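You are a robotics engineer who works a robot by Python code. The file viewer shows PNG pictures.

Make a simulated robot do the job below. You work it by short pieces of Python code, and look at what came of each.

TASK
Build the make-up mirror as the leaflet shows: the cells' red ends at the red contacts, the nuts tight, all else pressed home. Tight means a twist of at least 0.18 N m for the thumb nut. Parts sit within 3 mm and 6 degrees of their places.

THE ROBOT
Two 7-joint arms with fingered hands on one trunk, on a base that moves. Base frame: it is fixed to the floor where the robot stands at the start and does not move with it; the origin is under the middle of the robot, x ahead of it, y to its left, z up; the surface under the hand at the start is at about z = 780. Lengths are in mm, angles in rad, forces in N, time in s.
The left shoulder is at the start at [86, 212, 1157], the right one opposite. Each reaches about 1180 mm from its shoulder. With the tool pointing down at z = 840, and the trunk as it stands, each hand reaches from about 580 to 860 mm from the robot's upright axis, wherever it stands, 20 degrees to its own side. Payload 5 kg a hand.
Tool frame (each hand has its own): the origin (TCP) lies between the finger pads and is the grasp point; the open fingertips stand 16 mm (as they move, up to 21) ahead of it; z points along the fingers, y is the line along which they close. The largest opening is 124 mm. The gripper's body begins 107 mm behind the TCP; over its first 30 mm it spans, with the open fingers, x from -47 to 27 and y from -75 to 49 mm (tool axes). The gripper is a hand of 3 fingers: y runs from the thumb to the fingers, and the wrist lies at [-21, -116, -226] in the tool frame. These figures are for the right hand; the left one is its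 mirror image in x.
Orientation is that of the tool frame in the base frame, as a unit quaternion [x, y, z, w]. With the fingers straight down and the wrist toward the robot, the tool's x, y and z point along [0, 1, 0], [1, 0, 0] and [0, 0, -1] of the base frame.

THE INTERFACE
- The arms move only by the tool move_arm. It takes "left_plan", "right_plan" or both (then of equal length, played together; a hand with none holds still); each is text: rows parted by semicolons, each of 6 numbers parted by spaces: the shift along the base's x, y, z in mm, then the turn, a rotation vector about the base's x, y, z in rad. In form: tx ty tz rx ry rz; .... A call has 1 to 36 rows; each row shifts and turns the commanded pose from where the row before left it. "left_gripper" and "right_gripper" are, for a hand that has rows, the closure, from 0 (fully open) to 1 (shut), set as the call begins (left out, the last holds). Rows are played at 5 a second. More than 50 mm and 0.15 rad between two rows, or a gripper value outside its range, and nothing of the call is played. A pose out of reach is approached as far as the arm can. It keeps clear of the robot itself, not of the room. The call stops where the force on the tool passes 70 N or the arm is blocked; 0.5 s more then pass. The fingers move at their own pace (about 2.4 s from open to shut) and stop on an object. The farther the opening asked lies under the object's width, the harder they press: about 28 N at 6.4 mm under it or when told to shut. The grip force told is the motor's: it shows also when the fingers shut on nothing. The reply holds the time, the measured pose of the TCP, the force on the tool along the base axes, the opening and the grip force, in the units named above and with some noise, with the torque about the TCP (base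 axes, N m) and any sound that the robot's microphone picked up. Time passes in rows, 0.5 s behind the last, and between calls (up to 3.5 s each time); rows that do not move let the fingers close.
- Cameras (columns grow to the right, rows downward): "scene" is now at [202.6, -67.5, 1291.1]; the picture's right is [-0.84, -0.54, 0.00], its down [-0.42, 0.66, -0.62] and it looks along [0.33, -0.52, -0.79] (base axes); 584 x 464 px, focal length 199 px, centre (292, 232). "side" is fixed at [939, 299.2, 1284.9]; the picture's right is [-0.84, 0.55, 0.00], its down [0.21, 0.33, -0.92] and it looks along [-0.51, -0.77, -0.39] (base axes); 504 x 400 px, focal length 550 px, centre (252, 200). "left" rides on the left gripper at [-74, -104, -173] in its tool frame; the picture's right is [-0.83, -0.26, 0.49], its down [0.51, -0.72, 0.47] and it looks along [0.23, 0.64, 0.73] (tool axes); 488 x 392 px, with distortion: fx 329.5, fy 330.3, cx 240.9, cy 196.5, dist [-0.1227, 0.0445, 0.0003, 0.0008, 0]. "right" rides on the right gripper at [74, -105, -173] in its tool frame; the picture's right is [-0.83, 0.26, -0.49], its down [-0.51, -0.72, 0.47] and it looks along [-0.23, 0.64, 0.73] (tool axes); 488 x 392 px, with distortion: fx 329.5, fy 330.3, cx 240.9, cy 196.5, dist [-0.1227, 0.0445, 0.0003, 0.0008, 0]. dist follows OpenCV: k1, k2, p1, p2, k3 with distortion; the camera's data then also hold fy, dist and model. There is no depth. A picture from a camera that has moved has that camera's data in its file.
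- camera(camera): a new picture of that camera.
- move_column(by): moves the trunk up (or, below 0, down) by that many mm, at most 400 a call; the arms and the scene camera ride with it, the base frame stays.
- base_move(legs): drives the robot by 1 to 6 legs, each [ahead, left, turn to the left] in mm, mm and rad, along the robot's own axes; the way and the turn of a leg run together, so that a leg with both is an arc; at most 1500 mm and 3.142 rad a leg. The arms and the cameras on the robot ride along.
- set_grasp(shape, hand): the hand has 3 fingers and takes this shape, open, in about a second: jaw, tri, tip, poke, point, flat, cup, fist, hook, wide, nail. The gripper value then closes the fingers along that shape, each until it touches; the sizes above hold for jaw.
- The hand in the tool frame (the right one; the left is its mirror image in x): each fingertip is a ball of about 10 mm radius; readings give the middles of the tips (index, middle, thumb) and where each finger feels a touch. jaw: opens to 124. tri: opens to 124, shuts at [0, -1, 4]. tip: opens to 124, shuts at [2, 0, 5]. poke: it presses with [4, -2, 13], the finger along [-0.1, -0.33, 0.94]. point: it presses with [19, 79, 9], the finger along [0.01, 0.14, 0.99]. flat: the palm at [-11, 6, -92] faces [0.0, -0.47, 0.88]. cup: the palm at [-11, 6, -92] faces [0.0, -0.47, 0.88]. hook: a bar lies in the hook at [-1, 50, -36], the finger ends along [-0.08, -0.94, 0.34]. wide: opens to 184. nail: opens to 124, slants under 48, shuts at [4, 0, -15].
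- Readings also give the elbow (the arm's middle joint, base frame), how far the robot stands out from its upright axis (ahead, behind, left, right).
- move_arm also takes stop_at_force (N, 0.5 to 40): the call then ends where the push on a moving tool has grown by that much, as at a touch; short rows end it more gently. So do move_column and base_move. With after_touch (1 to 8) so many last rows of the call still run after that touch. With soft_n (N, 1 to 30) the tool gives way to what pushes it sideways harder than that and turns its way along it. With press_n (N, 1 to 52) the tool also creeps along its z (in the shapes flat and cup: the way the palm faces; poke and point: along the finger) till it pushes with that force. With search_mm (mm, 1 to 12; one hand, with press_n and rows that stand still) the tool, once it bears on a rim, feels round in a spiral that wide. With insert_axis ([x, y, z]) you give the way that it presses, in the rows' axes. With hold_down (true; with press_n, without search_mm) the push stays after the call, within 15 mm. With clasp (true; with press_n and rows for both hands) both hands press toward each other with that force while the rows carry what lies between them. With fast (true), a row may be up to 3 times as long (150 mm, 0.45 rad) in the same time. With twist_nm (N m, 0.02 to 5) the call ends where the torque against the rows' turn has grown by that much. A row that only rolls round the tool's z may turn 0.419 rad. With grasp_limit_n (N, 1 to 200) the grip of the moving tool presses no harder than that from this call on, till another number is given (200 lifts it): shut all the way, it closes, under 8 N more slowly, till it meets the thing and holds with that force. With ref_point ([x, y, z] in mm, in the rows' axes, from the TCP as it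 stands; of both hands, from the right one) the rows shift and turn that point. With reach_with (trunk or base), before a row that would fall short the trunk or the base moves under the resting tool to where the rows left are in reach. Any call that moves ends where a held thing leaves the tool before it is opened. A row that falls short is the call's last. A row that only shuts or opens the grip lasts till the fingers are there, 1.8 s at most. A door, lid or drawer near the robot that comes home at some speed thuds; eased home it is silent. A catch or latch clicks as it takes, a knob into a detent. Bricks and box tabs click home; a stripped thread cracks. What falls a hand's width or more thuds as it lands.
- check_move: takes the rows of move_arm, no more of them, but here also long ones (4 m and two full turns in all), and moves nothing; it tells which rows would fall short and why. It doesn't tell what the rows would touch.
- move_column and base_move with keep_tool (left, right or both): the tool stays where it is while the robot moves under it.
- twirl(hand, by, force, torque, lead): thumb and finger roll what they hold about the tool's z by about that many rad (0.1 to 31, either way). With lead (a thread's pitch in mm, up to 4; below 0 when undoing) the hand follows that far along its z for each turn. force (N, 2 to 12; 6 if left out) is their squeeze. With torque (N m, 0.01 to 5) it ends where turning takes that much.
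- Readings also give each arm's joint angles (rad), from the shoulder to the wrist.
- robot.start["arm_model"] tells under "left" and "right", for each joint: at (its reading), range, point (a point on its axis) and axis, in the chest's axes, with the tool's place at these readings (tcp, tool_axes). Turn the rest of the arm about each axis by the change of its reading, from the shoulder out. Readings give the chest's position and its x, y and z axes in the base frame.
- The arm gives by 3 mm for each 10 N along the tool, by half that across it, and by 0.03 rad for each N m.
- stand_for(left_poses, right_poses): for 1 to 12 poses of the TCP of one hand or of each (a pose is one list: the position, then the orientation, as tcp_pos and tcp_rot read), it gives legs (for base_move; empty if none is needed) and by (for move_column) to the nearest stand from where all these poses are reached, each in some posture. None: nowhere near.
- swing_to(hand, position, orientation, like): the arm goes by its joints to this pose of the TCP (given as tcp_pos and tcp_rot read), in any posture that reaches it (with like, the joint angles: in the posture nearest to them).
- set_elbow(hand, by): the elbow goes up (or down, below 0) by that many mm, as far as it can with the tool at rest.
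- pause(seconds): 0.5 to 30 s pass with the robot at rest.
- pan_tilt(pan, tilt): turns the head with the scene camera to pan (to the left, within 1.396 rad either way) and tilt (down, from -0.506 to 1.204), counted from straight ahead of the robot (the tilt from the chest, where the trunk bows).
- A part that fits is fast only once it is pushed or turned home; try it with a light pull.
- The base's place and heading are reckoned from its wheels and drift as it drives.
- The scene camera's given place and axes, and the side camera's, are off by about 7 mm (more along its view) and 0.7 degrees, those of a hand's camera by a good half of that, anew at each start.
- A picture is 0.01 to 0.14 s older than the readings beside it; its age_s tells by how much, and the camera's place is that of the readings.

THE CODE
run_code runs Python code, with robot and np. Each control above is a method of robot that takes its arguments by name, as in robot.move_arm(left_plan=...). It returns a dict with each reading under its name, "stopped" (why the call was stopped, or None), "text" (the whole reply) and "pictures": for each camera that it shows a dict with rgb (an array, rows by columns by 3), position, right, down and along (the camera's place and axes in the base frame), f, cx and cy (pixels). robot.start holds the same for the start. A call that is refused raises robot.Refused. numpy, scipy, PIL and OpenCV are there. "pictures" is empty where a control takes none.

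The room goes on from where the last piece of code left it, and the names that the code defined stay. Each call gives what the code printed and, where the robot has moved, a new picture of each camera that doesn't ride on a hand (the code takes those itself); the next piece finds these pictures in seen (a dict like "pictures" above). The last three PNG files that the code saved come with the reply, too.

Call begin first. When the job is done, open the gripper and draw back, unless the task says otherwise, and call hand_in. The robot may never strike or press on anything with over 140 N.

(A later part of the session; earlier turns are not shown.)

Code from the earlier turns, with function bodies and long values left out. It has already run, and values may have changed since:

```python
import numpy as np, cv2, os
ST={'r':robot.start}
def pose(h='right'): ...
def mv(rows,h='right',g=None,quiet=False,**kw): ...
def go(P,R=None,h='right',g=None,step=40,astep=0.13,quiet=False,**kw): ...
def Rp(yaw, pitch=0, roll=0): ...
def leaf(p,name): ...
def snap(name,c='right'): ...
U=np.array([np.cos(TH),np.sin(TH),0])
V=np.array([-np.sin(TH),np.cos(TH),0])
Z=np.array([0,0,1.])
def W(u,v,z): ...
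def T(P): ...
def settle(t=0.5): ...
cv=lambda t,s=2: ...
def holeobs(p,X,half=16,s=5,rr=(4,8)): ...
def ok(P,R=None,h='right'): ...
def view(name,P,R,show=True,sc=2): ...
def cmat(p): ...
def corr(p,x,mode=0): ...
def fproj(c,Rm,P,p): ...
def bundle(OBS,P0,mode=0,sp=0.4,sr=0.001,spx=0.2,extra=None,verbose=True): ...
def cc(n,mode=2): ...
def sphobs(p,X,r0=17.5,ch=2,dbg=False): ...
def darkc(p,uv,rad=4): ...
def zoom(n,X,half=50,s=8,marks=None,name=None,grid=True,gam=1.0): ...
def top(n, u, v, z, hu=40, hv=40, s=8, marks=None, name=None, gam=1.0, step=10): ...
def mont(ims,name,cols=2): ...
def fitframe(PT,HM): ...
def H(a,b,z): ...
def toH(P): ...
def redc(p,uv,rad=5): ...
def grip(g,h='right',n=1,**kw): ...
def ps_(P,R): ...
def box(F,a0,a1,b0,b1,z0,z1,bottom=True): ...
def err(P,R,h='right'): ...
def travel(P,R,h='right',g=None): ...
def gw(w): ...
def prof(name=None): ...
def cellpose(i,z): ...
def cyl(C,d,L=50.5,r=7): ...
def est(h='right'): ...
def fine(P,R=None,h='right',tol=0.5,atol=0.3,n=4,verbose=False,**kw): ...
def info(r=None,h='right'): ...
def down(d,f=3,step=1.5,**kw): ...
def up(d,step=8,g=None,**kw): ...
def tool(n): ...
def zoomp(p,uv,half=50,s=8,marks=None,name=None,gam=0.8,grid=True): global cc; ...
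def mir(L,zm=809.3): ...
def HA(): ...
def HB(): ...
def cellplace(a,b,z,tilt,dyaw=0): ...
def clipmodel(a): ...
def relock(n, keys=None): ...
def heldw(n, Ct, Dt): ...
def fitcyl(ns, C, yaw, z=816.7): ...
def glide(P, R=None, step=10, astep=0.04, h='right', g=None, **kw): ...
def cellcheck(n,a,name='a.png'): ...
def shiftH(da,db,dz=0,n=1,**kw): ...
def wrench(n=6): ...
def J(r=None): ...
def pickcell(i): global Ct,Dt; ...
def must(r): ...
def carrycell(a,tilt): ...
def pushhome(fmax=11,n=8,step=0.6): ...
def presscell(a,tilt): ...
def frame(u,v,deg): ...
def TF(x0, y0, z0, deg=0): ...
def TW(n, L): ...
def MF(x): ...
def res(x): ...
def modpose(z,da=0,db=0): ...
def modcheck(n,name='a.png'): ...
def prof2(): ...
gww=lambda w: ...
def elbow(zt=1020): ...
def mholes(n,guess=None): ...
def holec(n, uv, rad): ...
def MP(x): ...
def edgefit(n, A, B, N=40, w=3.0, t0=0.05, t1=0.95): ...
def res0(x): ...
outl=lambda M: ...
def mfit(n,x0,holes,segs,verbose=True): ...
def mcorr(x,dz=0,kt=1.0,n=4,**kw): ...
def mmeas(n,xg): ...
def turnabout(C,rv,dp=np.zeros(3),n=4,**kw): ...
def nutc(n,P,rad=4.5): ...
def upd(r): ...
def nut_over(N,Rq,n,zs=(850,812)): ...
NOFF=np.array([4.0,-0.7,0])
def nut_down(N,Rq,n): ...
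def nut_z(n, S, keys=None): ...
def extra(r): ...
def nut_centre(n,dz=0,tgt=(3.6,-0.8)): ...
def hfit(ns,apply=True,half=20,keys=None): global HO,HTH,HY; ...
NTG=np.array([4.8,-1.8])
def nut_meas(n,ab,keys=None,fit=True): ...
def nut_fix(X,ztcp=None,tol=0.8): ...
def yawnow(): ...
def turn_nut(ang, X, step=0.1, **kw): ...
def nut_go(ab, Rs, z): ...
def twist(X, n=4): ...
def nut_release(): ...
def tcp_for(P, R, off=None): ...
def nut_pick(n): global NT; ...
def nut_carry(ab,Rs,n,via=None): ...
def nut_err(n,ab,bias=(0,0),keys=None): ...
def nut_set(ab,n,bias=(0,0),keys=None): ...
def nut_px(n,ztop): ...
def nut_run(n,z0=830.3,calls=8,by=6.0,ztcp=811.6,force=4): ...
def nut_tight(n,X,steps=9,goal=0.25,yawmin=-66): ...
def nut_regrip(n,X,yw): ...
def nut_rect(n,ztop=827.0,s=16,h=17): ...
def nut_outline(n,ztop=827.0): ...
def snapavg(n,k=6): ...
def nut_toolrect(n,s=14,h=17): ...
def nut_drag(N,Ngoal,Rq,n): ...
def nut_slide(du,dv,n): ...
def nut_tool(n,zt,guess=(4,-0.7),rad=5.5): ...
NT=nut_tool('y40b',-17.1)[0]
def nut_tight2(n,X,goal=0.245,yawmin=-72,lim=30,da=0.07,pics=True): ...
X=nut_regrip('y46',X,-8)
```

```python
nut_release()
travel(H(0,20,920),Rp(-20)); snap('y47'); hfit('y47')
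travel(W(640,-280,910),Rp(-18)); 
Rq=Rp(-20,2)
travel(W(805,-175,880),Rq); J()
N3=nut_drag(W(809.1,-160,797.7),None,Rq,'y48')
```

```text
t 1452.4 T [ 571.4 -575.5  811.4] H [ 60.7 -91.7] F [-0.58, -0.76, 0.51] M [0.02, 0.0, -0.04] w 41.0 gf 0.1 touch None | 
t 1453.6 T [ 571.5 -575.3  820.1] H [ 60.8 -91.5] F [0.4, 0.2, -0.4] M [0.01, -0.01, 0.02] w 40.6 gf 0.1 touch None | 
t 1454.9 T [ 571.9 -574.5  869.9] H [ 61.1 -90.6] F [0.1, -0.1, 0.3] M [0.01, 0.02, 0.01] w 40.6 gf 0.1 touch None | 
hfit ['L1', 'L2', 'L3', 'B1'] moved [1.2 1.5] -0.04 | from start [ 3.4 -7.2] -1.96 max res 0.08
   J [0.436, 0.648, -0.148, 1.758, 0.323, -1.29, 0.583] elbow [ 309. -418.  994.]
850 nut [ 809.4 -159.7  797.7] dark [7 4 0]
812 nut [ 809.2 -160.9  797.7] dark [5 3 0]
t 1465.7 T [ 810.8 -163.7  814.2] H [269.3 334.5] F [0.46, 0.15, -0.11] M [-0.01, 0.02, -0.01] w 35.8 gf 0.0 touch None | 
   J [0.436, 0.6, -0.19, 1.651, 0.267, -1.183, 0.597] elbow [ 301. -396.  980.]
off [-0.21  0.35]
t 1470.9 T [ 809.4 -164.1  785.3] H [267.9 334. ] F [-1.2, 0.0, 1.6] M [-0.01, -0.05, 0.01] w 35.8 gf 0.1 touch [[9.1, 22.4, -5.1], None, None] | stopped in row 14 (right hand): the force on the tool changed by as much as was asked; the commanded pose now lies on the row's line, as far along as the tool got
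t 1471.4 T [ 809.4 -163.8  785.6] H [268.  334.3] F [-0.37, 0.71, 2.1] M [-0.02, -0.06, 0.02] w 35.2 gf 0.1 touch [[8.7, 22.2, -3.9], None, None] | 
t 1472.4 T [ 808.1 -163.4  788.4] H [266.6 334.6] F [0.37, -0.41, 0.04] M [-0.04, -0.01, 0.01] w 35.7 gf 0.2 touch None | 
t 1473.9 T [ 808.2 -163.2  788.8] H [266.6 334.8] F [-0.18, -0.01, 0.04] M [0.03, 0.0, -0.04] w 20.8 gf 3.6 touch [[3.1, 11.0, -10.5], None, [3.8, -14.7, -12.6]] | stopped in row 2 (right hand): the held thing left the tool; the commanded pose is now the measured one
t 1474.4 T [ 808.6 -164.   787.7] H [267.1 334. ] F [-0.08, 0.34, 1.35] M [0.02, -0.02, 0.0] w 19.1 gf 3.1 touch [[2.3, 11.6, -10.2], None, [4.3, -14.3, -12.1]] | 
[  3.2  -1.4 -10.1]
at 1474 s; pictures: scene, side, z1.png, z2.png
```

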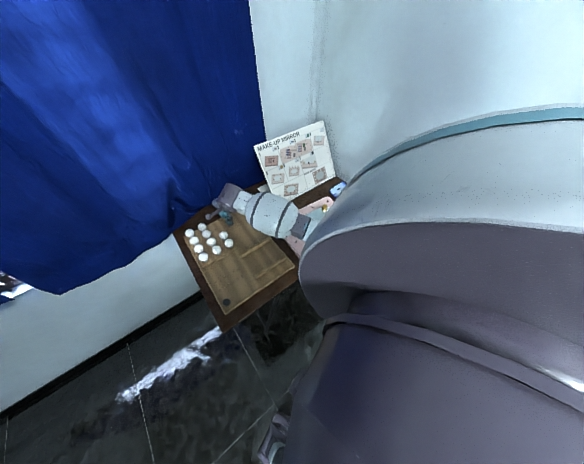

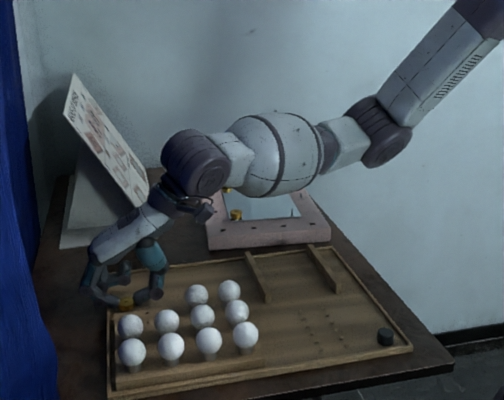

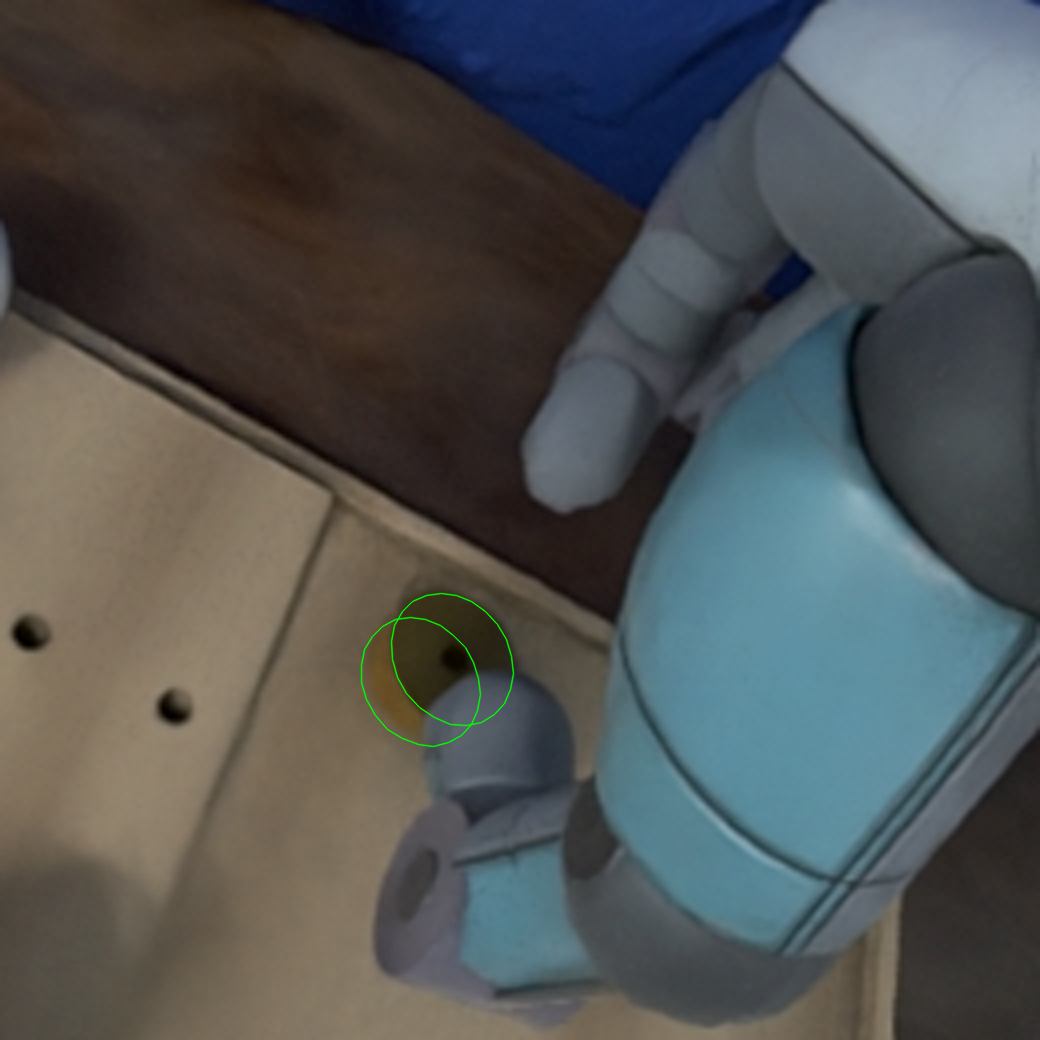

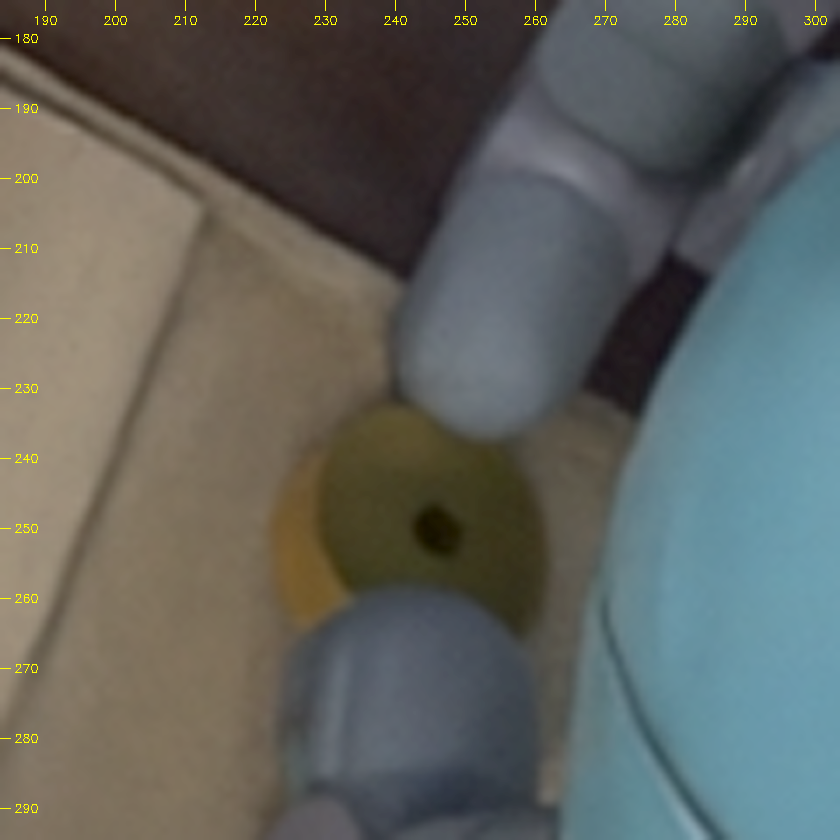

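```python
d=-55*U-6*V-1.0*Z; k=18
r=mv([list(d/k)+[0,0,0]]*k+[[0]*6],quiet=True,stop_at_force=4); info(r)
grip(gw(37),n=2,grasp_limit_n=30); info(); must(up(10,step=4)); settle()
snap('y49'); X,uv=nut_tool('y49',est()[0][2]-797.7); N3=TW('y49',[X])[0]; print('nut at',T(N3).round(1),X.round(1))
zoom('y49',(244,235),half=80,s=6,name='z1.png',gam=0.7,marks=cyl(np.r_[N3[:2],792],Z,12,12));
```

```text
t 1478.4 T [ 754.  -171.5  786.7] H [213.2 322.7] F [1.8, 0.2, 4.6] M [0.01, 0.0, -0.02] w 19.2 gf 3.6 touch [[3.2, 11.3, -8.9], None, [4.4, -14.1, -12.3]] | 
t 1480.4 T [ 754.  -171.5  786.8] H [213.2 322.7] F [0.04, 0.09, 0.31] M [-0.03, 0.0, -0.01] w 37.5 gf 0.0 touch None | 
t 1481.4 T [ 753.9 -170.2  795.1] H [213.  323.9] F [-0.1, 0.5, 0.4] M [0.02, -0.01, 0.0] w 37.5 gf 0.1 touch None | 
nut at [ 751.5 -167.3  797.5] [ 3.3 -2.2 -3.1]
at 1482 s; pictures: scene, side, z1.png
```

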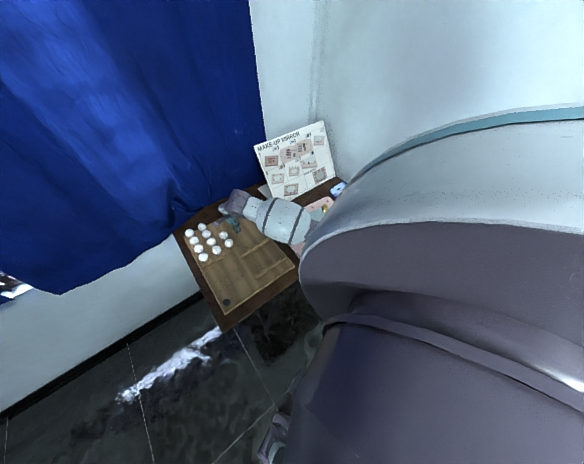

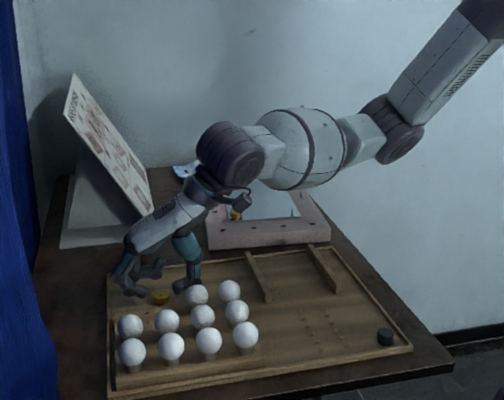

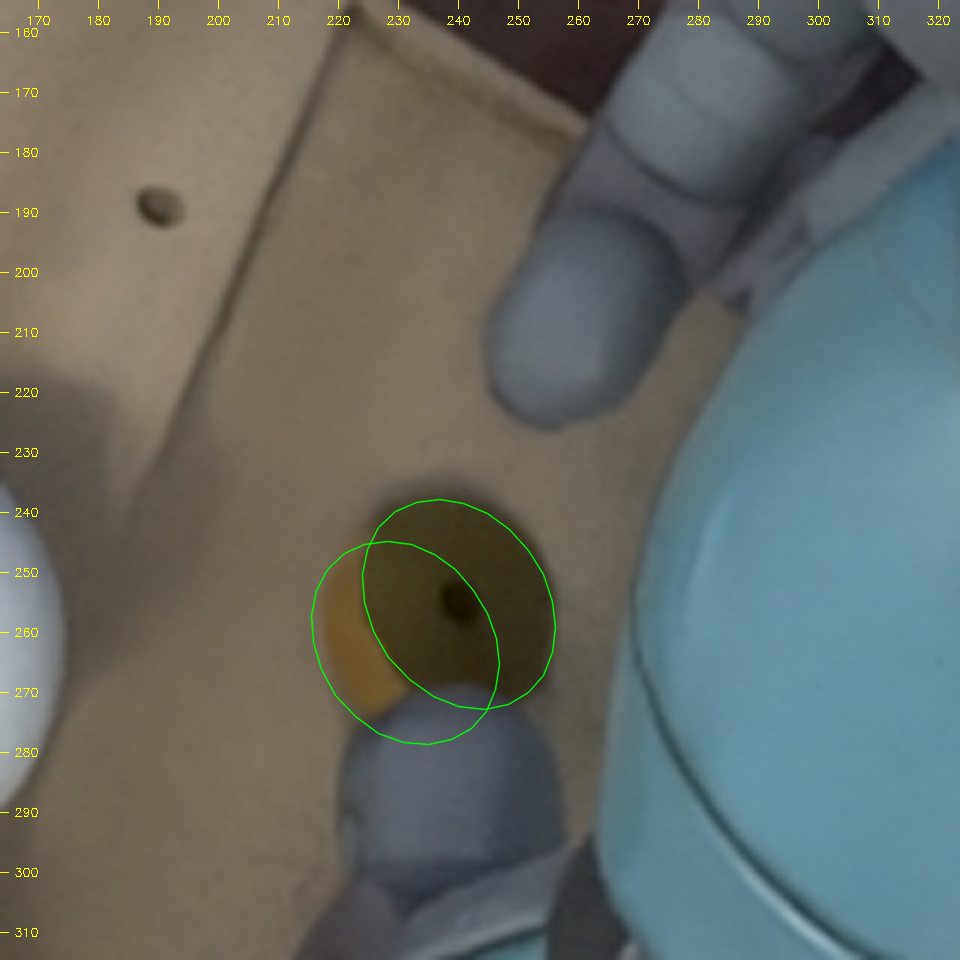

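```python
nut_down(N3,Rq,'y50')
X,uv=nut_tool('y50',est()[0][2]-797.7)
if np.linalg.norm(X[:2]-NOFF[:2])<2.8 and est()[0][2]<783:
    nut_pick('y51')
    if ST['r']['right_grip_width']>15 and abs(NT[0]-4)<2.5:
        ab=(-58,89); Rs=Rp(-15,2)
        nut_carry(ab,Rs,'y52',via=(W(680,-230,864),Rp(-18,2)))
```

```text
off [-0.1  -0.95]
off [-0.37  1.24]
t 1485.8 T [ 753.2 -171.   785.7] H [212.4 323.1] F [0.2, 0.5, -0.7] M [0.03, -0.05, 0.02] w 37.5 gf 0.0 touch None | 
t 1488.1 T [ 753.1 -171.6  781.2] H [212.3 322.5] F [-0.1, -0.3, -0.2] M [0.0, -0.01, 0.03] w 37.5 gf 0.1 touch None | stopped in row 9 (right hand): the force on the tool changed by as much as was asked; the commanded pose now lies on the row's line, as far along as the tool got
t 1488.6 T [ 753.2 -171.6  781.2] H [212.4 322.5] F [0.23, 0.03, 0.36] M [0.02, -0.01, 0.02] w 37.5 gf 0.1 touch None | 
off [ 0.4  -0.23] [  4.4  -0.9 -16. ] [[4.1, 28.0, -14.5], [-13.5, -3.2, -57.0], [3.5, -29.2, -17.1]]
t 1490.8 T [ 753.6 -171.9  780.5] H [212.8 322.2] F [0.2, -0.31, 3.06] M [0.02, -0.03, -0.05] w 20.2 gf 5.2 touch [[6.2, 11.2, -11.4], None, [4.5, -14.9, -15.3]] | 
[  4.4  -0.5 -17.2] [250.5 244.3]
t 1492.4 T [ 753.6 -170.7  803.7] H [212.8 323.4] F [0.3, 0.4, -0.7] M [-0.01, -0.03, 0.01] w 19.9 gf 4.7 touch [[2.9, 11.0, -15.4], None, [4.6, -14.1, -16.6]] | 
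t 1492.9 T [ 753.6 -170.7  803.4] H [212.8 323.4] F [0.25, 0.12, -0.38] M [-0.01, 0.0, 0.0] w 19.9 gf 5.0 touch [[3.2, 10.2, -15.3], None, [4.5, -15.3, -17.1]] | 
[  4.4  -0.7 -17.2] [250.4 244.6]
t 1495.0 T [ 753.4 -171.8  862.5] H [212.6 322.4] F [0.7, 0.0, 0.3] M [0.01, 0.03, -0.03] w 19.9 gf 5.3 touch [[3.0, 10.9, -15.4], None, [4.5, -13.8, -17.1]] | 
t 1497.3 T [ 679.2 -229.   865.3] H [142.6 260. ] F [0.0, 0.0, 0.3] M [-0.02, -0.03, -0.01] w 19.2 gf 5.4 touch [[4.1, 10.9, -14.7], None, [3.4, -14.6, -16.6]] | 
t 1502.6 T [ 470.8 -389.8  851.7] H [-53.8  84.9] F [-0.7, -0.4, -0.4] M [0.03, 0.02, -0.01] w 19.2 gf 5.4 touch [[2.4, 10.8, -15.2], None, [4.4, -13.7, -16.0]] | 
t 1503.1 T [ 470.8 -389.7  851.4] H [-53.9  85. ] F [-0.03, -0.25, -0.49] M [0.0, -0.01, 0.03] w 19.2 gf 4.8 touch [[3.4, 11.5, -14.9], None, [5.2, -13.6, -16.7]] | 
   J [-0.74, 0.658, 0.583, 2.286, 0.569, -0.876, 0.443] elbow [ -66. -576. 1120.]
hfit ['L0', 'L1', 'L3', 'R2'] moved [0.6 0.1] -0.15 | from start [ 4.  -7.1] -2.1 max res 1.98
[  4.8  -2.  -17.2] [249.4 246. ]
at 1503 s; pictures: scene, side, z2.png, z1.png, w.png
```

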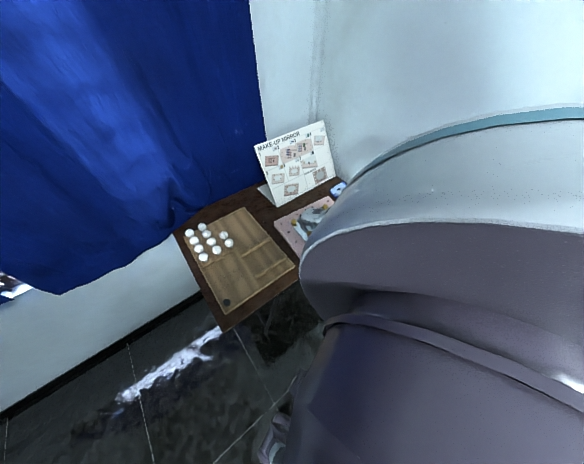

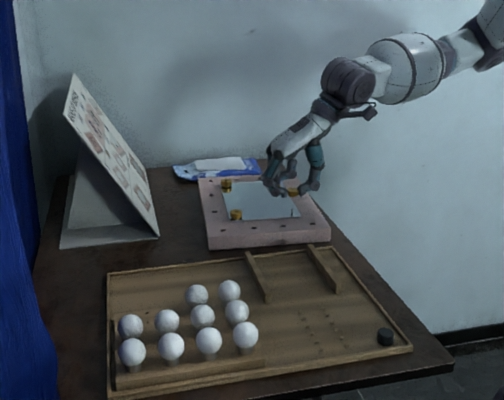

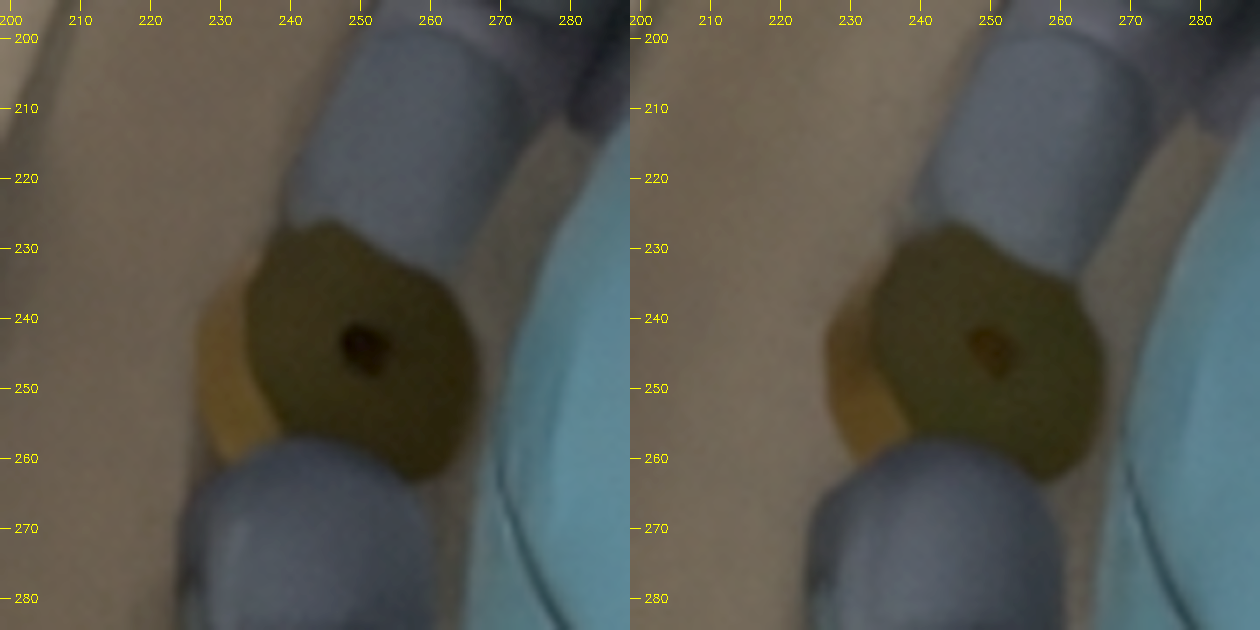

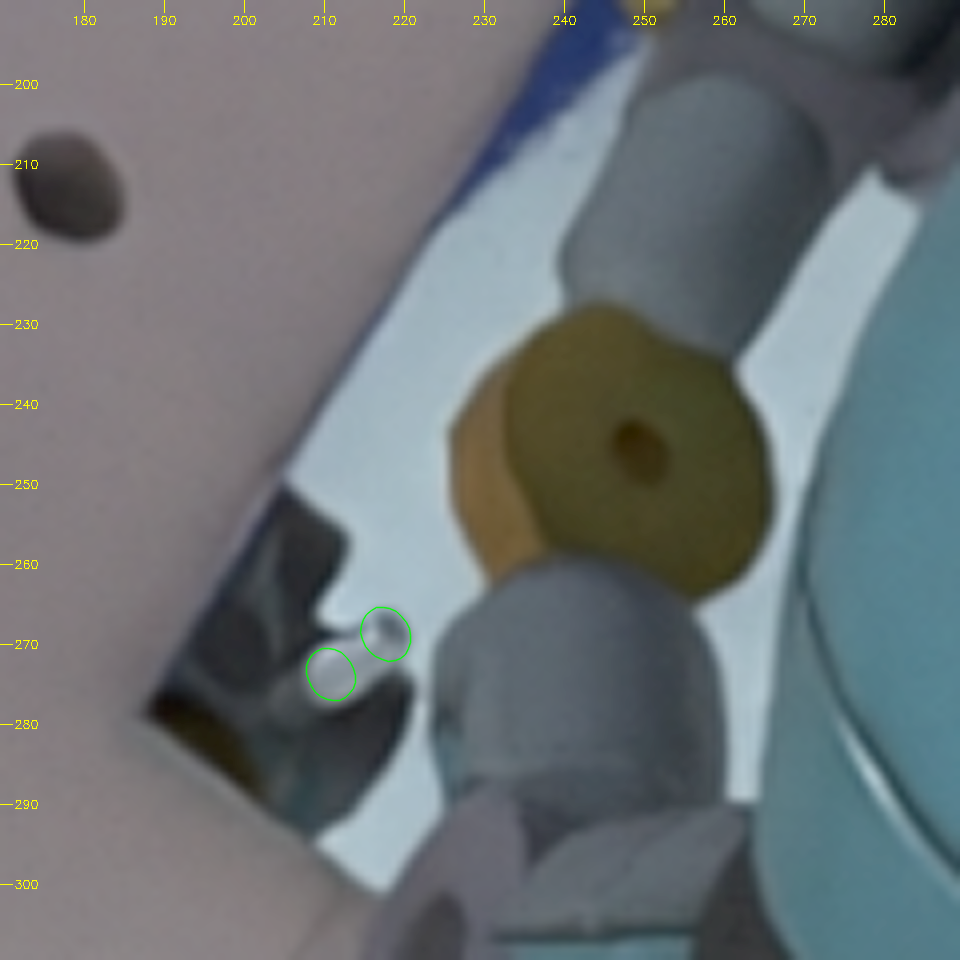

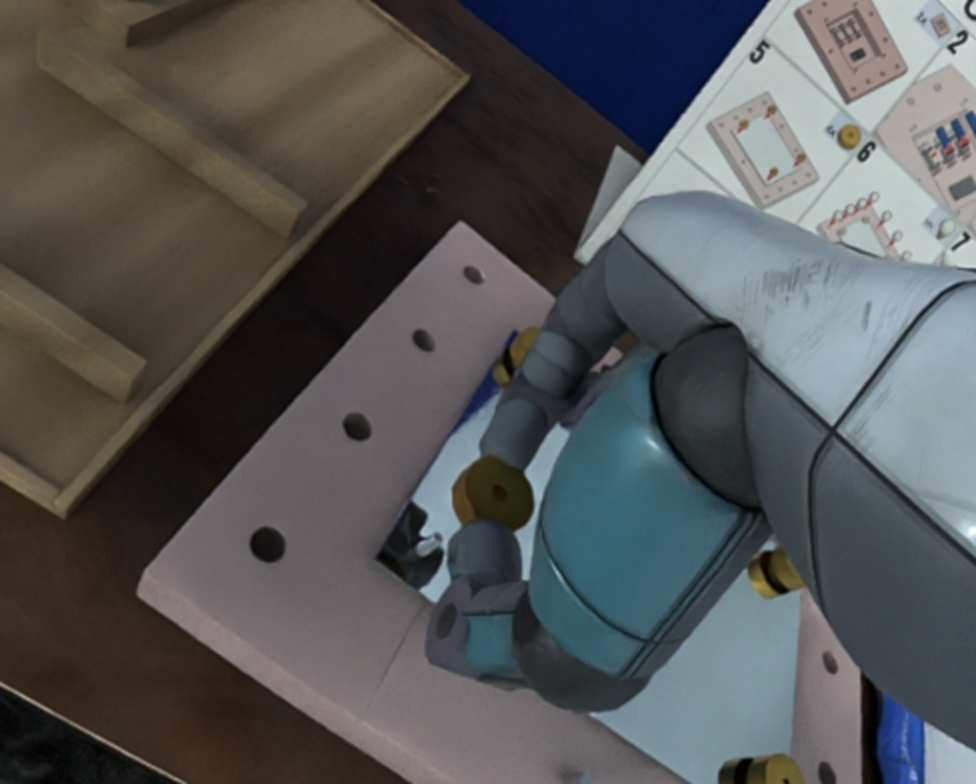

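```python
hfit('y52',keys=['L0','L1','L2','L3'])
e=nut_set(ab,'y53',bias=(-0.2,0),keys=['L0','L1','L2'])
if -5<e[2]<-1.5 and ST['r']['right_mean force'][2]<1:
    F=np.array(ST['r']['right_mean force']); k=int((e[2]+6)/0.6)+1
    r=mv([[F[0]*0.3/k,F[1]*0.3/k,-0.6,0,0,0]]*k+[[0]*6],quiet=True,stop_at_force=4); settle(); info()
    e,Pb=nut_err('y54',ab,(0,0),['L0','L1','L2'])
    zoom('y54',(230,250),half=45,s=9,marks=cyl(H(*ab,818.9),Z,11.2,2.5),gam=0.7,name='z2.png');
```

```text
hfit ['L0', 'L1', 'L3'] moved [0.7 0.3] 0.26 | from start [ 4.7 -6.9] -1.84 max res 0.28
relock y53 ['L0', 'L1', 'L2'] shift [ 0.42 -0.04 -0.5 ] rot mrad [0.  0.3 0.3] rms 0.12
 nut tool [  4.8  -2.1 -17.2] bottom-stud [-0.61  0.09 31.69]
t 1505.3 T [ 470.9 -390.   827.2] H [-54.9  84.4] F [0.2, 0.2, 0.2] M [0.0, -0.01, 0.02] w 18.8 gf 4.4 touch [[2.7, 10.3, -14.0], None, [5.5, -13.4, -15.7]] | 
relock y53 ['L0', 'L1', 'L2'] shift [1.14 0.26 0.57] rot mrad [0.1 0.1 0.5] rms 0.17
 nut tool [  5.1  -0.8 -17.2] bottom-stud [1.57 0.25 8.64]
t 1506.7 T [ 469.2 -389.5  821.5] H [-56.6  84.7] F [-0.6, -1.2, -1.2] M [-0.01, -0.04, -0.02] w 18.8 gf 5.5 touch [[2.7, 10.8, -14.7], None, [5.4, -12.6, -17.1]] | 
relock y53 ['L0', 'L1', 'L2'] shift [ 0.94 -0.4   0.44] rot mrad [0.1 0.2 0.8] rms 0.22
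 nut tool [  5.2  -0.8 -17.2] bottom-stud [ 0.64 -0.03  3.1 ]
t 1510.4 T [ 468.  -389.1  814.3] H [-57.8  85.1] F [1.1, 0.8, -1.8] M [0.02, 0.0, -0.03] w 18.5 gf 4.9 touch [[4.2, 11.7, -15.6], None, [5.4, -13.3, -16.3]] | stopped in row 13 (right hand): the force on the tool changed by as much as was asked; the commanded pose now lies on the row's line, as far along as the tool got
t 1510.9 T [ 468.  -389.1  814.3] H [-57.8  85.1] F [1.0, 1.49, -1.64] M [-0.04, 0.0, 0.04] w 18.5 gf 5.2 touch [[4.1, 10.9, -14.5], None, [5.2, -14.0, -17.2]] | 
relock y53b ['L0', 'L1', 'L2'] shift [ 1.33 -0.39  0.3 ] rot mrad [0.1 0.2 1. ] rms 0.19
 nut tool [  5.4  -1.9 -17.2] bottom-stud [-0.99  0.26 -4.73]
t 1512.8 T [ 468.1 -388.7  813.8] H [-57.8  85.4] F [0.58, 0.85, 1.29] M [0.01, 0.03, -0.01] w 18.4 gf 5.3 touch [[3.9, 11.0, -15.0], None, [4.5, -14.1, -17.0]] | 
relock y54 ['L0', 'L1'] shift [ 1.19 -0.41  0.52] rot mrad [ 0.1  0.  -0.1] rms 0.06
 nut tool [  4.9  -1.6 -17.2] bottom-stud [-0.96  0.12 -5.04]
at 1513 s; pictures: scene, side, z1.png, z2.png
```

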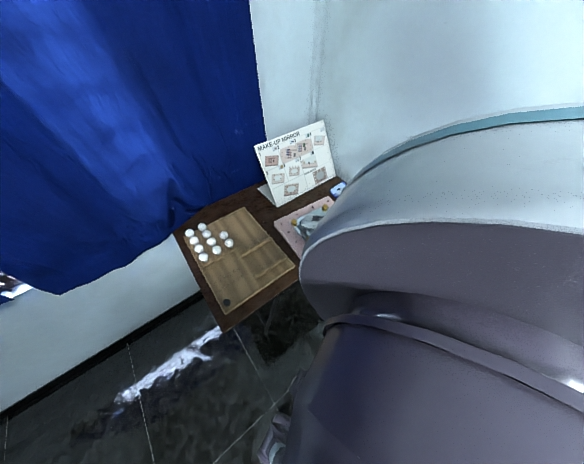

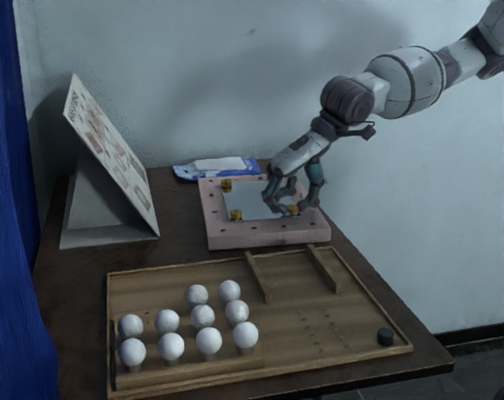

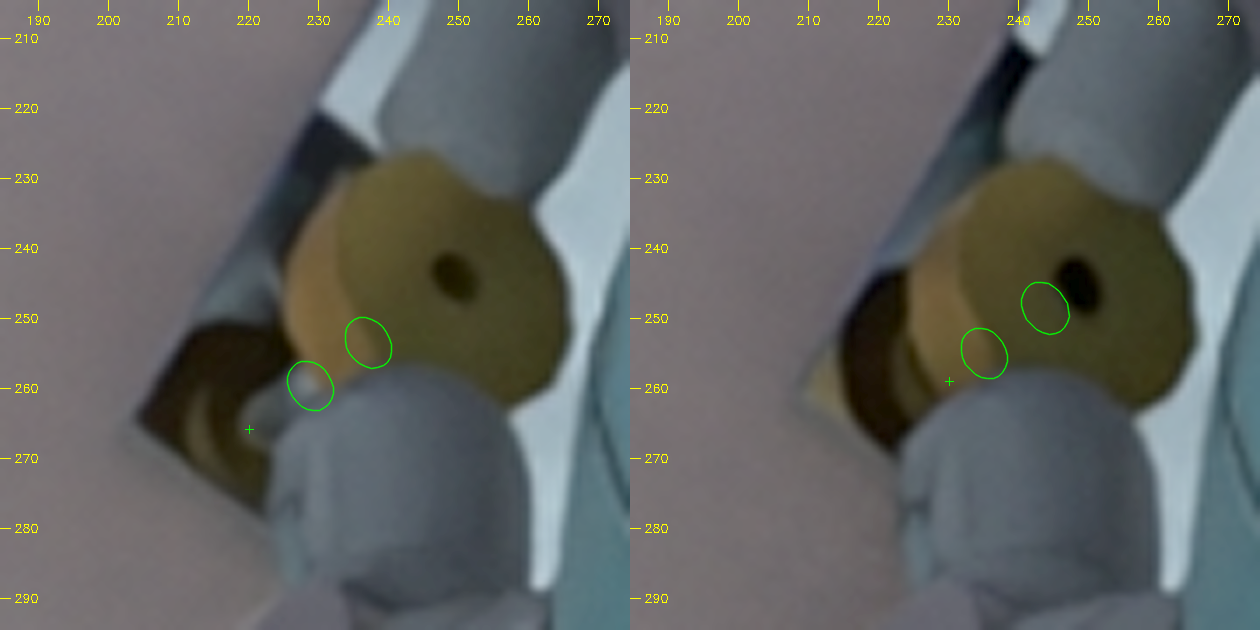

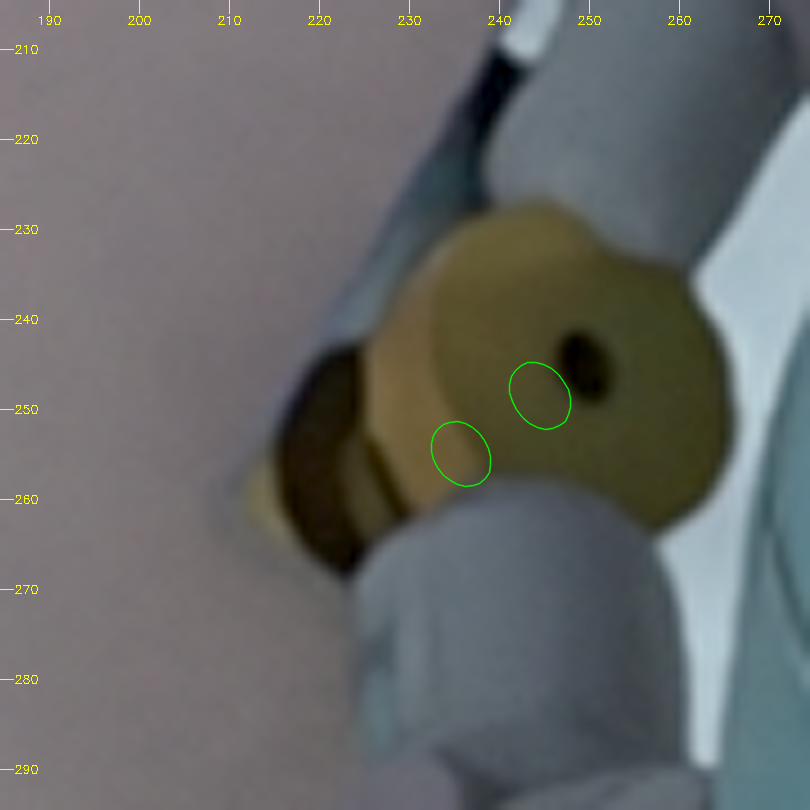

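```python
X=nut_run('y55',z0=830.0,calls=6,ztcp=811.6)
```

```text
t 1537.7 T [ 469.1 -390.5  812.5] H [-56.7  83.7] F [0.1, -0.1, 0.7] M [-0.02, -0.03, 0.0] w 24.8 gf 0.0 touch None | fingers rolled: 5.969 / strokes: 12
  nut in tool [  5.7  -1.7 -16.7] [247.9 245.2]
hfit ['L0', 'L1', 'L2', 'L3'] moved [-2.5 -0.2] -0.19 | from start [ 2.2 -7.1] -2.03 max res 0.15
t 1564.9 T [ 468.6 -390.6  812.3] H [-57.1  83.6] F [-0.45, 0.03, 0.2] M [0.02, -0.02, -0.01] w 25.4 gf 0.0 touch None | fingers rolled: 5.952 / strokes: 12
  nut in tool [  5.8  -1.2 -16.1] [247.6 244.8]
hfit ['L0', 'L1', 'L2', 'R1'] moved [-2.4 -0.3] -0.13 | from start [ 2.3 -7.2] -1.97 max res 0.3
t 1590.2 T [ 468.7 -390.7  812.3] H [-57.   83.6] F [-0.15, -0.07, -0.06] M [-0.03, -0.05, 0.01] w 26.1 gf 0.0 touch None | fingers rolled: 5.952 / strokes: 11
  nut in tool [  5.8  -1.8 -15.4] [246.6 246. ]
hfit ['L0', 'L1', 'L2', 'L3', 'R1'] moved [-2.4 -0.3] -0.14 | from start [ 2.3 -7.2] -1.97 max res 0.29
t 1603.7 T [ 468.7 -390.7  812.3] H [-57.   83.6] F [0.74, -0.35, -0.17] M [-0.03, 0.01, -0.01] w 27.1 gf 0.1 touch None | fingers rolled: 2.827 / strokes: 5 / stopped: it turns too hard, or the strokes slip, at about 0.11 N m
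  nut in tool [  5.7  -1.5 -15.1] [246.6 245.9]
hfit ['L0', 'L1', 'L2', 'L3', 'R1'] moved [-2.4 -0.3] -0.14 | from start [ 2.3 -7.2] -1.98 max res 0.27
total 20.699999999999996
at 1604 s; pictures: scene, side, z1.png
```

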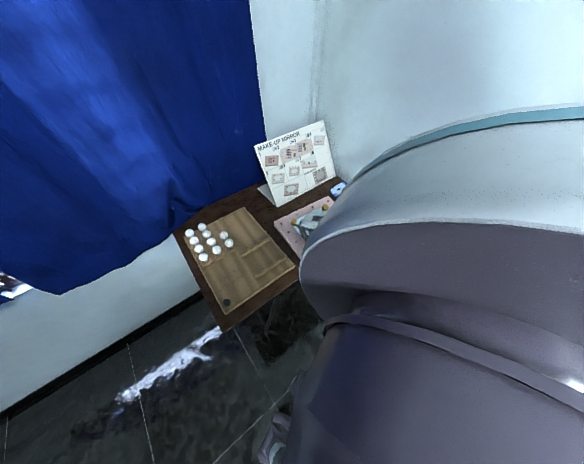

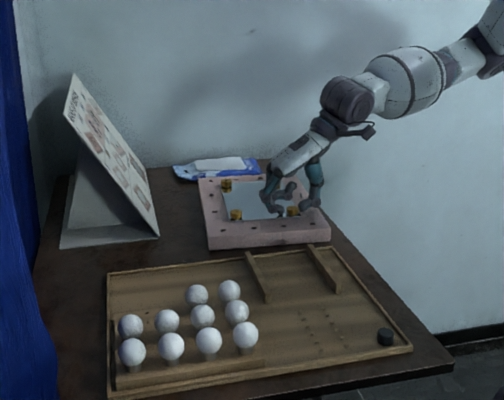

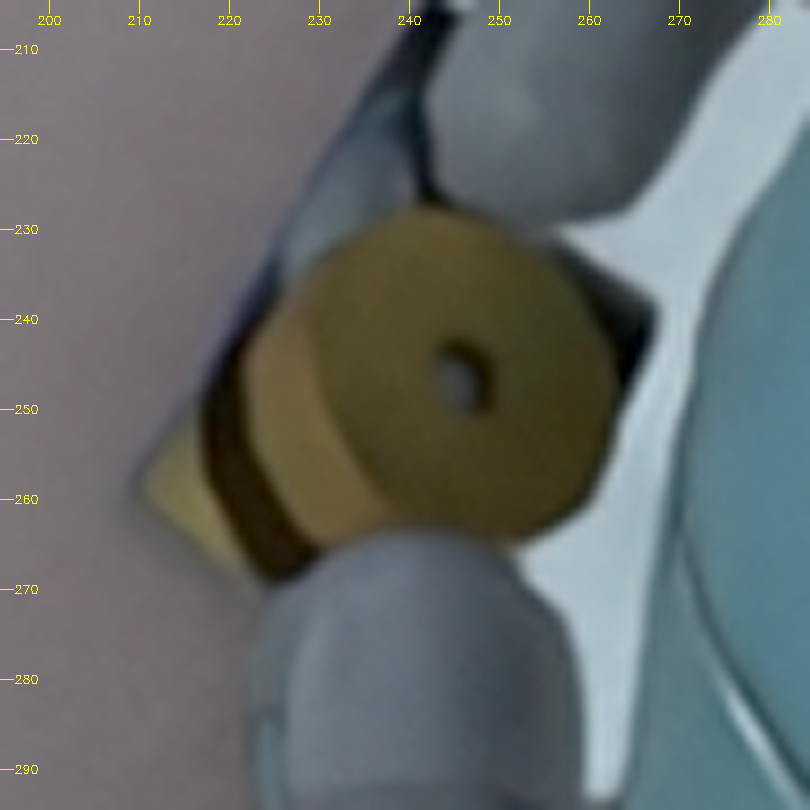

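```python
for yw in (-40,-55,-70): print(yw,ok(pose()[0],Rp(yw,2)))
grip(gw(36),n=1); nut_fix(X,811.3,0.5); X=nut_px('y56',827.0); info()
hist=nut_tight2('y56',X,yawmin=-62)
```

```text
-40 True
-55 True
-70 True
t 1605.8 T [ 468.3 -388.9  812.6] H [-57.5  85.3] F [-0.15, -0.04, -0.21] M [-0.02, -0.02, 0.01] w 37.0 gf 0.1 touch None | 
  nut in tool [  3.8  -0.5 -14.7] [249.2 246.3]
t 1606.4 T [ 468.3 -388.9  812.6] H [-57.5  85.3] F [0.03, -0.11, -0.16] M [-0.02, 0.02, -0.02] w 37.0 gf 0.0 touch None | 
t 1610.2 T [ 468.3 -389.3  812.3] H [-57.5  84.9] F [-2.72, 0.87, 0.17] M [0.01, -0.06, 0.06] w 17.7 gf 28.0 touch [[4.7, 11.0, -15.7], None, [3.8, -13.6, -16.8]] | 
  twist 0.153 Mz [0.16 0.19 0.14] F tool [-2.9 -2.  -0.6] yaw -20.1 [5.5, 17.7, -14.6] [2.0, -21.4, -16.9] gf 28.3
  twist 0.161 Mz [0.16 0.18 0.18] F tool [-2.2 -2.5 -0.3] yaw -23.7 [5.5, 17.7, -14.6] [3.6, -20.9, -17.1] gf 27.4
  twist 0.183 Mz [0.17 0.16 0.22] F tool [ 0.2 -0.2 -0.1] yaw -27.6 [5.5, 17.7, -14.6] [3.6, -20.9, -17.1] gf 27.9
  twist 0.161 Mz [0.13 0.15 0.21] F tool [-0.2 -0.5  0.2] yaw -31.7 [5.5, 17.7, -14.6] [3.6, -20.9, -17.1] gf 27.8
  twist 0.172 Mz [0.2  0.16 0.18] F tool [-2.8 -1.2 -0. ] yaw -35.5 [5.5, 17.7, -14.6] [3.4, -21.1, -16.7] gf 28.2
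  twist 0.198 Mz [0.19 0.23 0.18] F tool [-1.8 -0.1 -0.1] yaw -39.4 [5.5, 17.7, -14.6] [6.0, -21.0, -17.1] gf 28.2
  twist 0.153 Mz [0.23 0.14 0.13 0.13 0.14] F tool [ 0.1 -0.3 -0.8] yaw -43.8 [5.5, 17.7, -14.6] [3.0, -21.1, -17.0] gf 28.0
  twist 0.200 Mz [0.21 0.19 0.2 ] F tool [-0.3 -0.   0. ] yaw -47.8 [5.3, 17.4, -14.5] [4.3, -21.0, -17.4] gf 27.8
  twist 0.178 Mz [0.23 0.18 0.16 0.15 0.18] F tool [ 0.6 -0.7 -0.1] yaw -51.6 [5.3, 17.4, -14.5] [4.3, -21.0, -17.4] gf 27.6
  twist 0.241 Mz [0.22 0.24 0.25] F tool [ 2.8  0.3 -0.1] yaw -55.8 [5.3, 17.4, -14.5] [2.7, -20.8, -17.1] gf 28.0
  twist 0.243 Mz [0.25 0.24 0.25 0.23 0.25] F tool [-0.1 -0.2 -0.1] yaw -59.7 [5.3, 17.4, -14.5] [2.7, -20.8, -17.1] gf 28.2
yaw limit
t 1646.2 T [ 464.5 -388.8  812.1] H [-61.3  85.1] F [-0.17, 0.33, 0.16] M [0.03, -0.03, 0.25] w 17.2 gf 28.2 touch [[3.6, 11.1, -14.6], None, [5.2, -14.3, -16.5]] | 
   J [-0.384, 0.246, 0.459, 2.302, -0.061, -1.36, 0.874] elbow [ -76. -392.  959.]
at 1646 s; pictures: scene, side, z1.png
```

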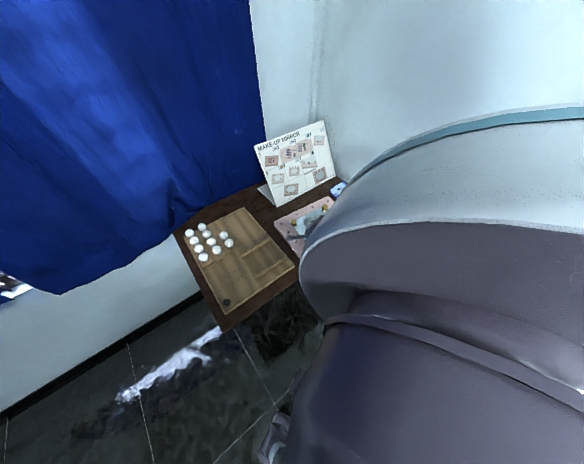

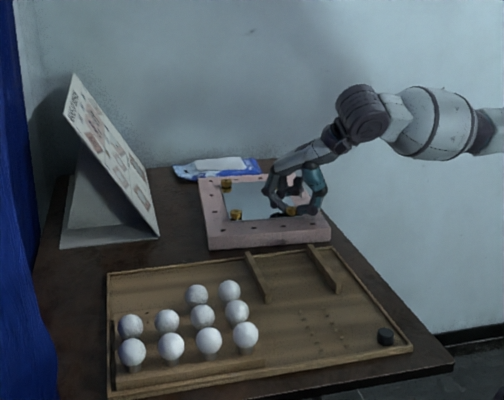

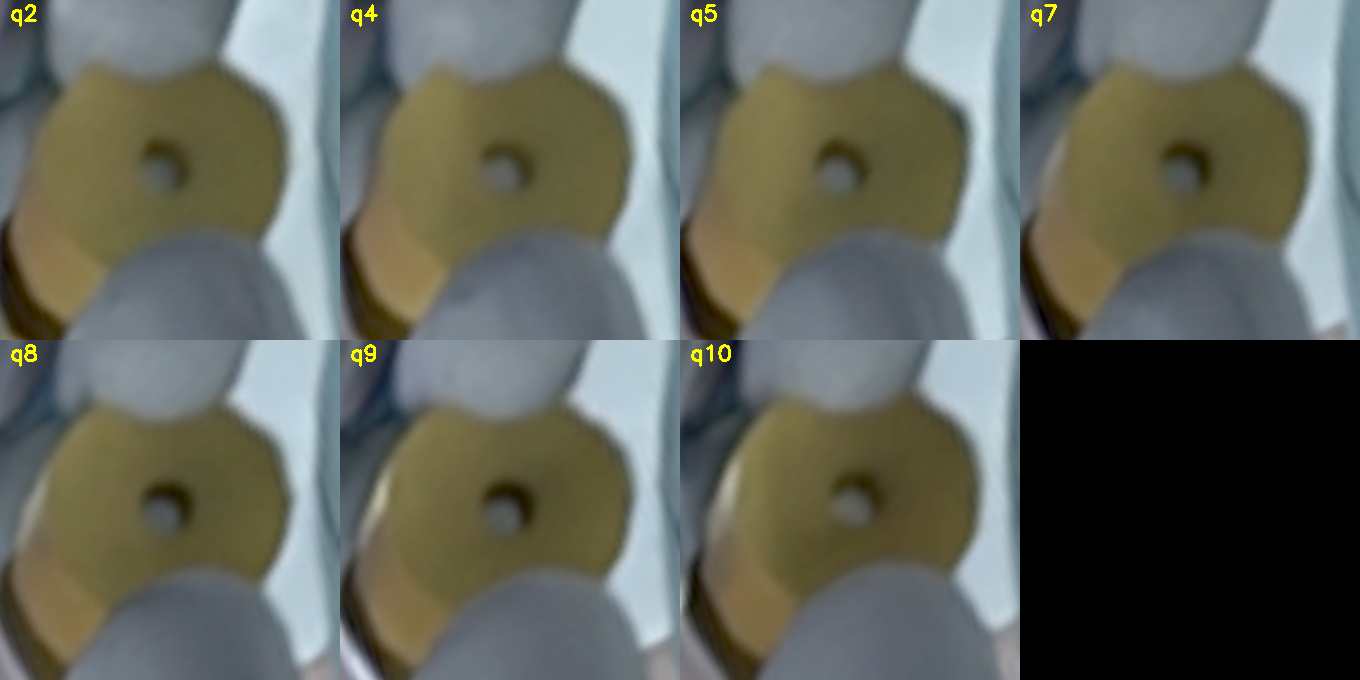

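```python
r=turn_nut(-0.07,X,step=0.014,twist_nm=0.1); t,F=twist(X,5)
nut_release()
travel(np.r_[est()[0][:2],885],Rp(-25)); travel(H(0,20,915),Rp(-20)); snap('y57'); hfit('y57')
def nut_visit(ab,yw,n):
    Rs=Rp(yw,2)
    travel(nut_go(ab,Rs,870),Rs,g=gw(38))
    must(go(nut_go(ab,Rs,826),Rs,step=8,quiet=True)); X=nut_px(n,827.0)
    if np.linalg.norm(X[:2]-NTG)>4: raise RuntimeError('off')
    nut_fix(X,815); X=nut_px(n,827.0); nut_fix(X,811.3); X=nut_px(n,827.0)
    if np.linalg.norm(X[:2]-NTG)>1.5: nut_fix(X,811.3); X=nut_px(n,827.0)
    return X
X=nut_visit((58,89),-10,'y58')
hist=nut_tight2('y58',X,goal=0.24,yawmin=-62,da=0.05)
```

```text
twist 0.261 Mz [0.25 0.24 0.3  0.22 0.3 ] F tool [-0.2 -0.2  0. ] yaw -63.8 [5.3, 17.4, -14.5] [2.7, -20.8, -17.1] gf 28.0
t 1651.5 T [ 464.3 -388.5  812. ] H [-61.6  85.4] F [0.13, -0.15, 0.2] M [-0.02, 0.0, 0.0] w 41.0 gf 0.0 touch None | 
t 1652.7 T [ 467.  -390.6  822.2] H [-58.7  83.5] F [0.0, -0.1, 0.5] M [0.01, 0.03, 0.01] w 41.0 gf 0.0 touch None | 
t 1653.9 T [ 465.7 -391.   870.5] H [-60.  83.] F [0.2, -0.5, 0.0] M [-0.01, -0.01, 0.0] w 41.0 gf 0.1 touch None | 
hfit ['L1', 'L2', 'L3', 'B1'] moved [-2.1  1. ] -0.16 | from start [ 2.7 -5.9] -2.0 max res 0.28
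  nut in tool [ 4.1 -1.8 -0. ] [236.8 255.6]
t 1663.2 T [ 585.2 -396.1  813.9] H [61.5 85.4] F [-0.15, 0.17, -0.04] M [0.0, 0.0, -0.01] w 37.4 gf 0.0 touch None | 
  nut in tool [  4.  -2. -13.] [247. 249.]
t 1664.7 T [ 584.5 -396.8  812.2] H [60.8 84.7] F [0.22, -0.13, 0.14] M [0.01, 0.01, -0.02] w 37.4 gf 0.1 touch None | 
  nut in tool [  5.4  -3.5 -14.7] [246.  248.9]
t 1666.2 T [ 583.5 -397.8  811.9] H [59.9 83.6] F [-0.27, 0.21, -0.14] M [0.01, 0.03, 0.01] w 37.4 gf 0.0 touch None | 
  nut in tool [  4.1   0.3 -15.1] [249.6 244.7]
t 1671.2 T [ 583.8 -397.6  811.7] H [60.2 83.8] F [0.09, -0.71, 0.03] M [0.04, -0.03, 0.01] w 16.7 gf 27.7 touch [[4.8, 10.5, -14.9], None, [3.3, -11.0, -16.8]] | 
  twist 0.110 Mz [0.08 0.12 0.12] F tool [-0.3  0.8  0.3] yaw -13.2 [5.1, 17.3, -14.9] [2.3, -19.6, -16.5] gf 28.2
  twist 0.182 Mz [0.18 0.17 0.18] F tool [-1.7  1.5 -0.1] yaw -16.1 [7.0, 17.1, -14.2] [2.3, -19.6, -16.5] gf 28.1
  twist 0.247 Mz [0.23 0.23 0.23] F tool [-0.2  4.1  0.3] yaw -19.0 [5.6, 19.4, -14.5] [3.2, -19.7, -16.8] gf 27.4
  twist 0.265 Mz [0.26 0.26 0.27 0.28 0.26] F tool [-0.5 -0.2 -0.3] yaw -21.9 [5.3, 17.2, -15.2] [3.2, -19.7, -16.8] gf 27.8
t 1683.7 T [ 583.3 -398.3  811.7] H [59.8 83.1] F [-0.17, -0.36, 0.3] M [0.02, -0.02, 0.26] w 16.8 gf 27.8 touch [[4.4, 11.2, -15.0], None, [4.2, -13.4, -17.1]] | 
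   J [-0.349, 0.602, 0.452, 2.044, 0.494, -1.019, 0.375] elbow [  27. -517. 1014.]
at 1684 s; pictures: scene, side, z1.png
```

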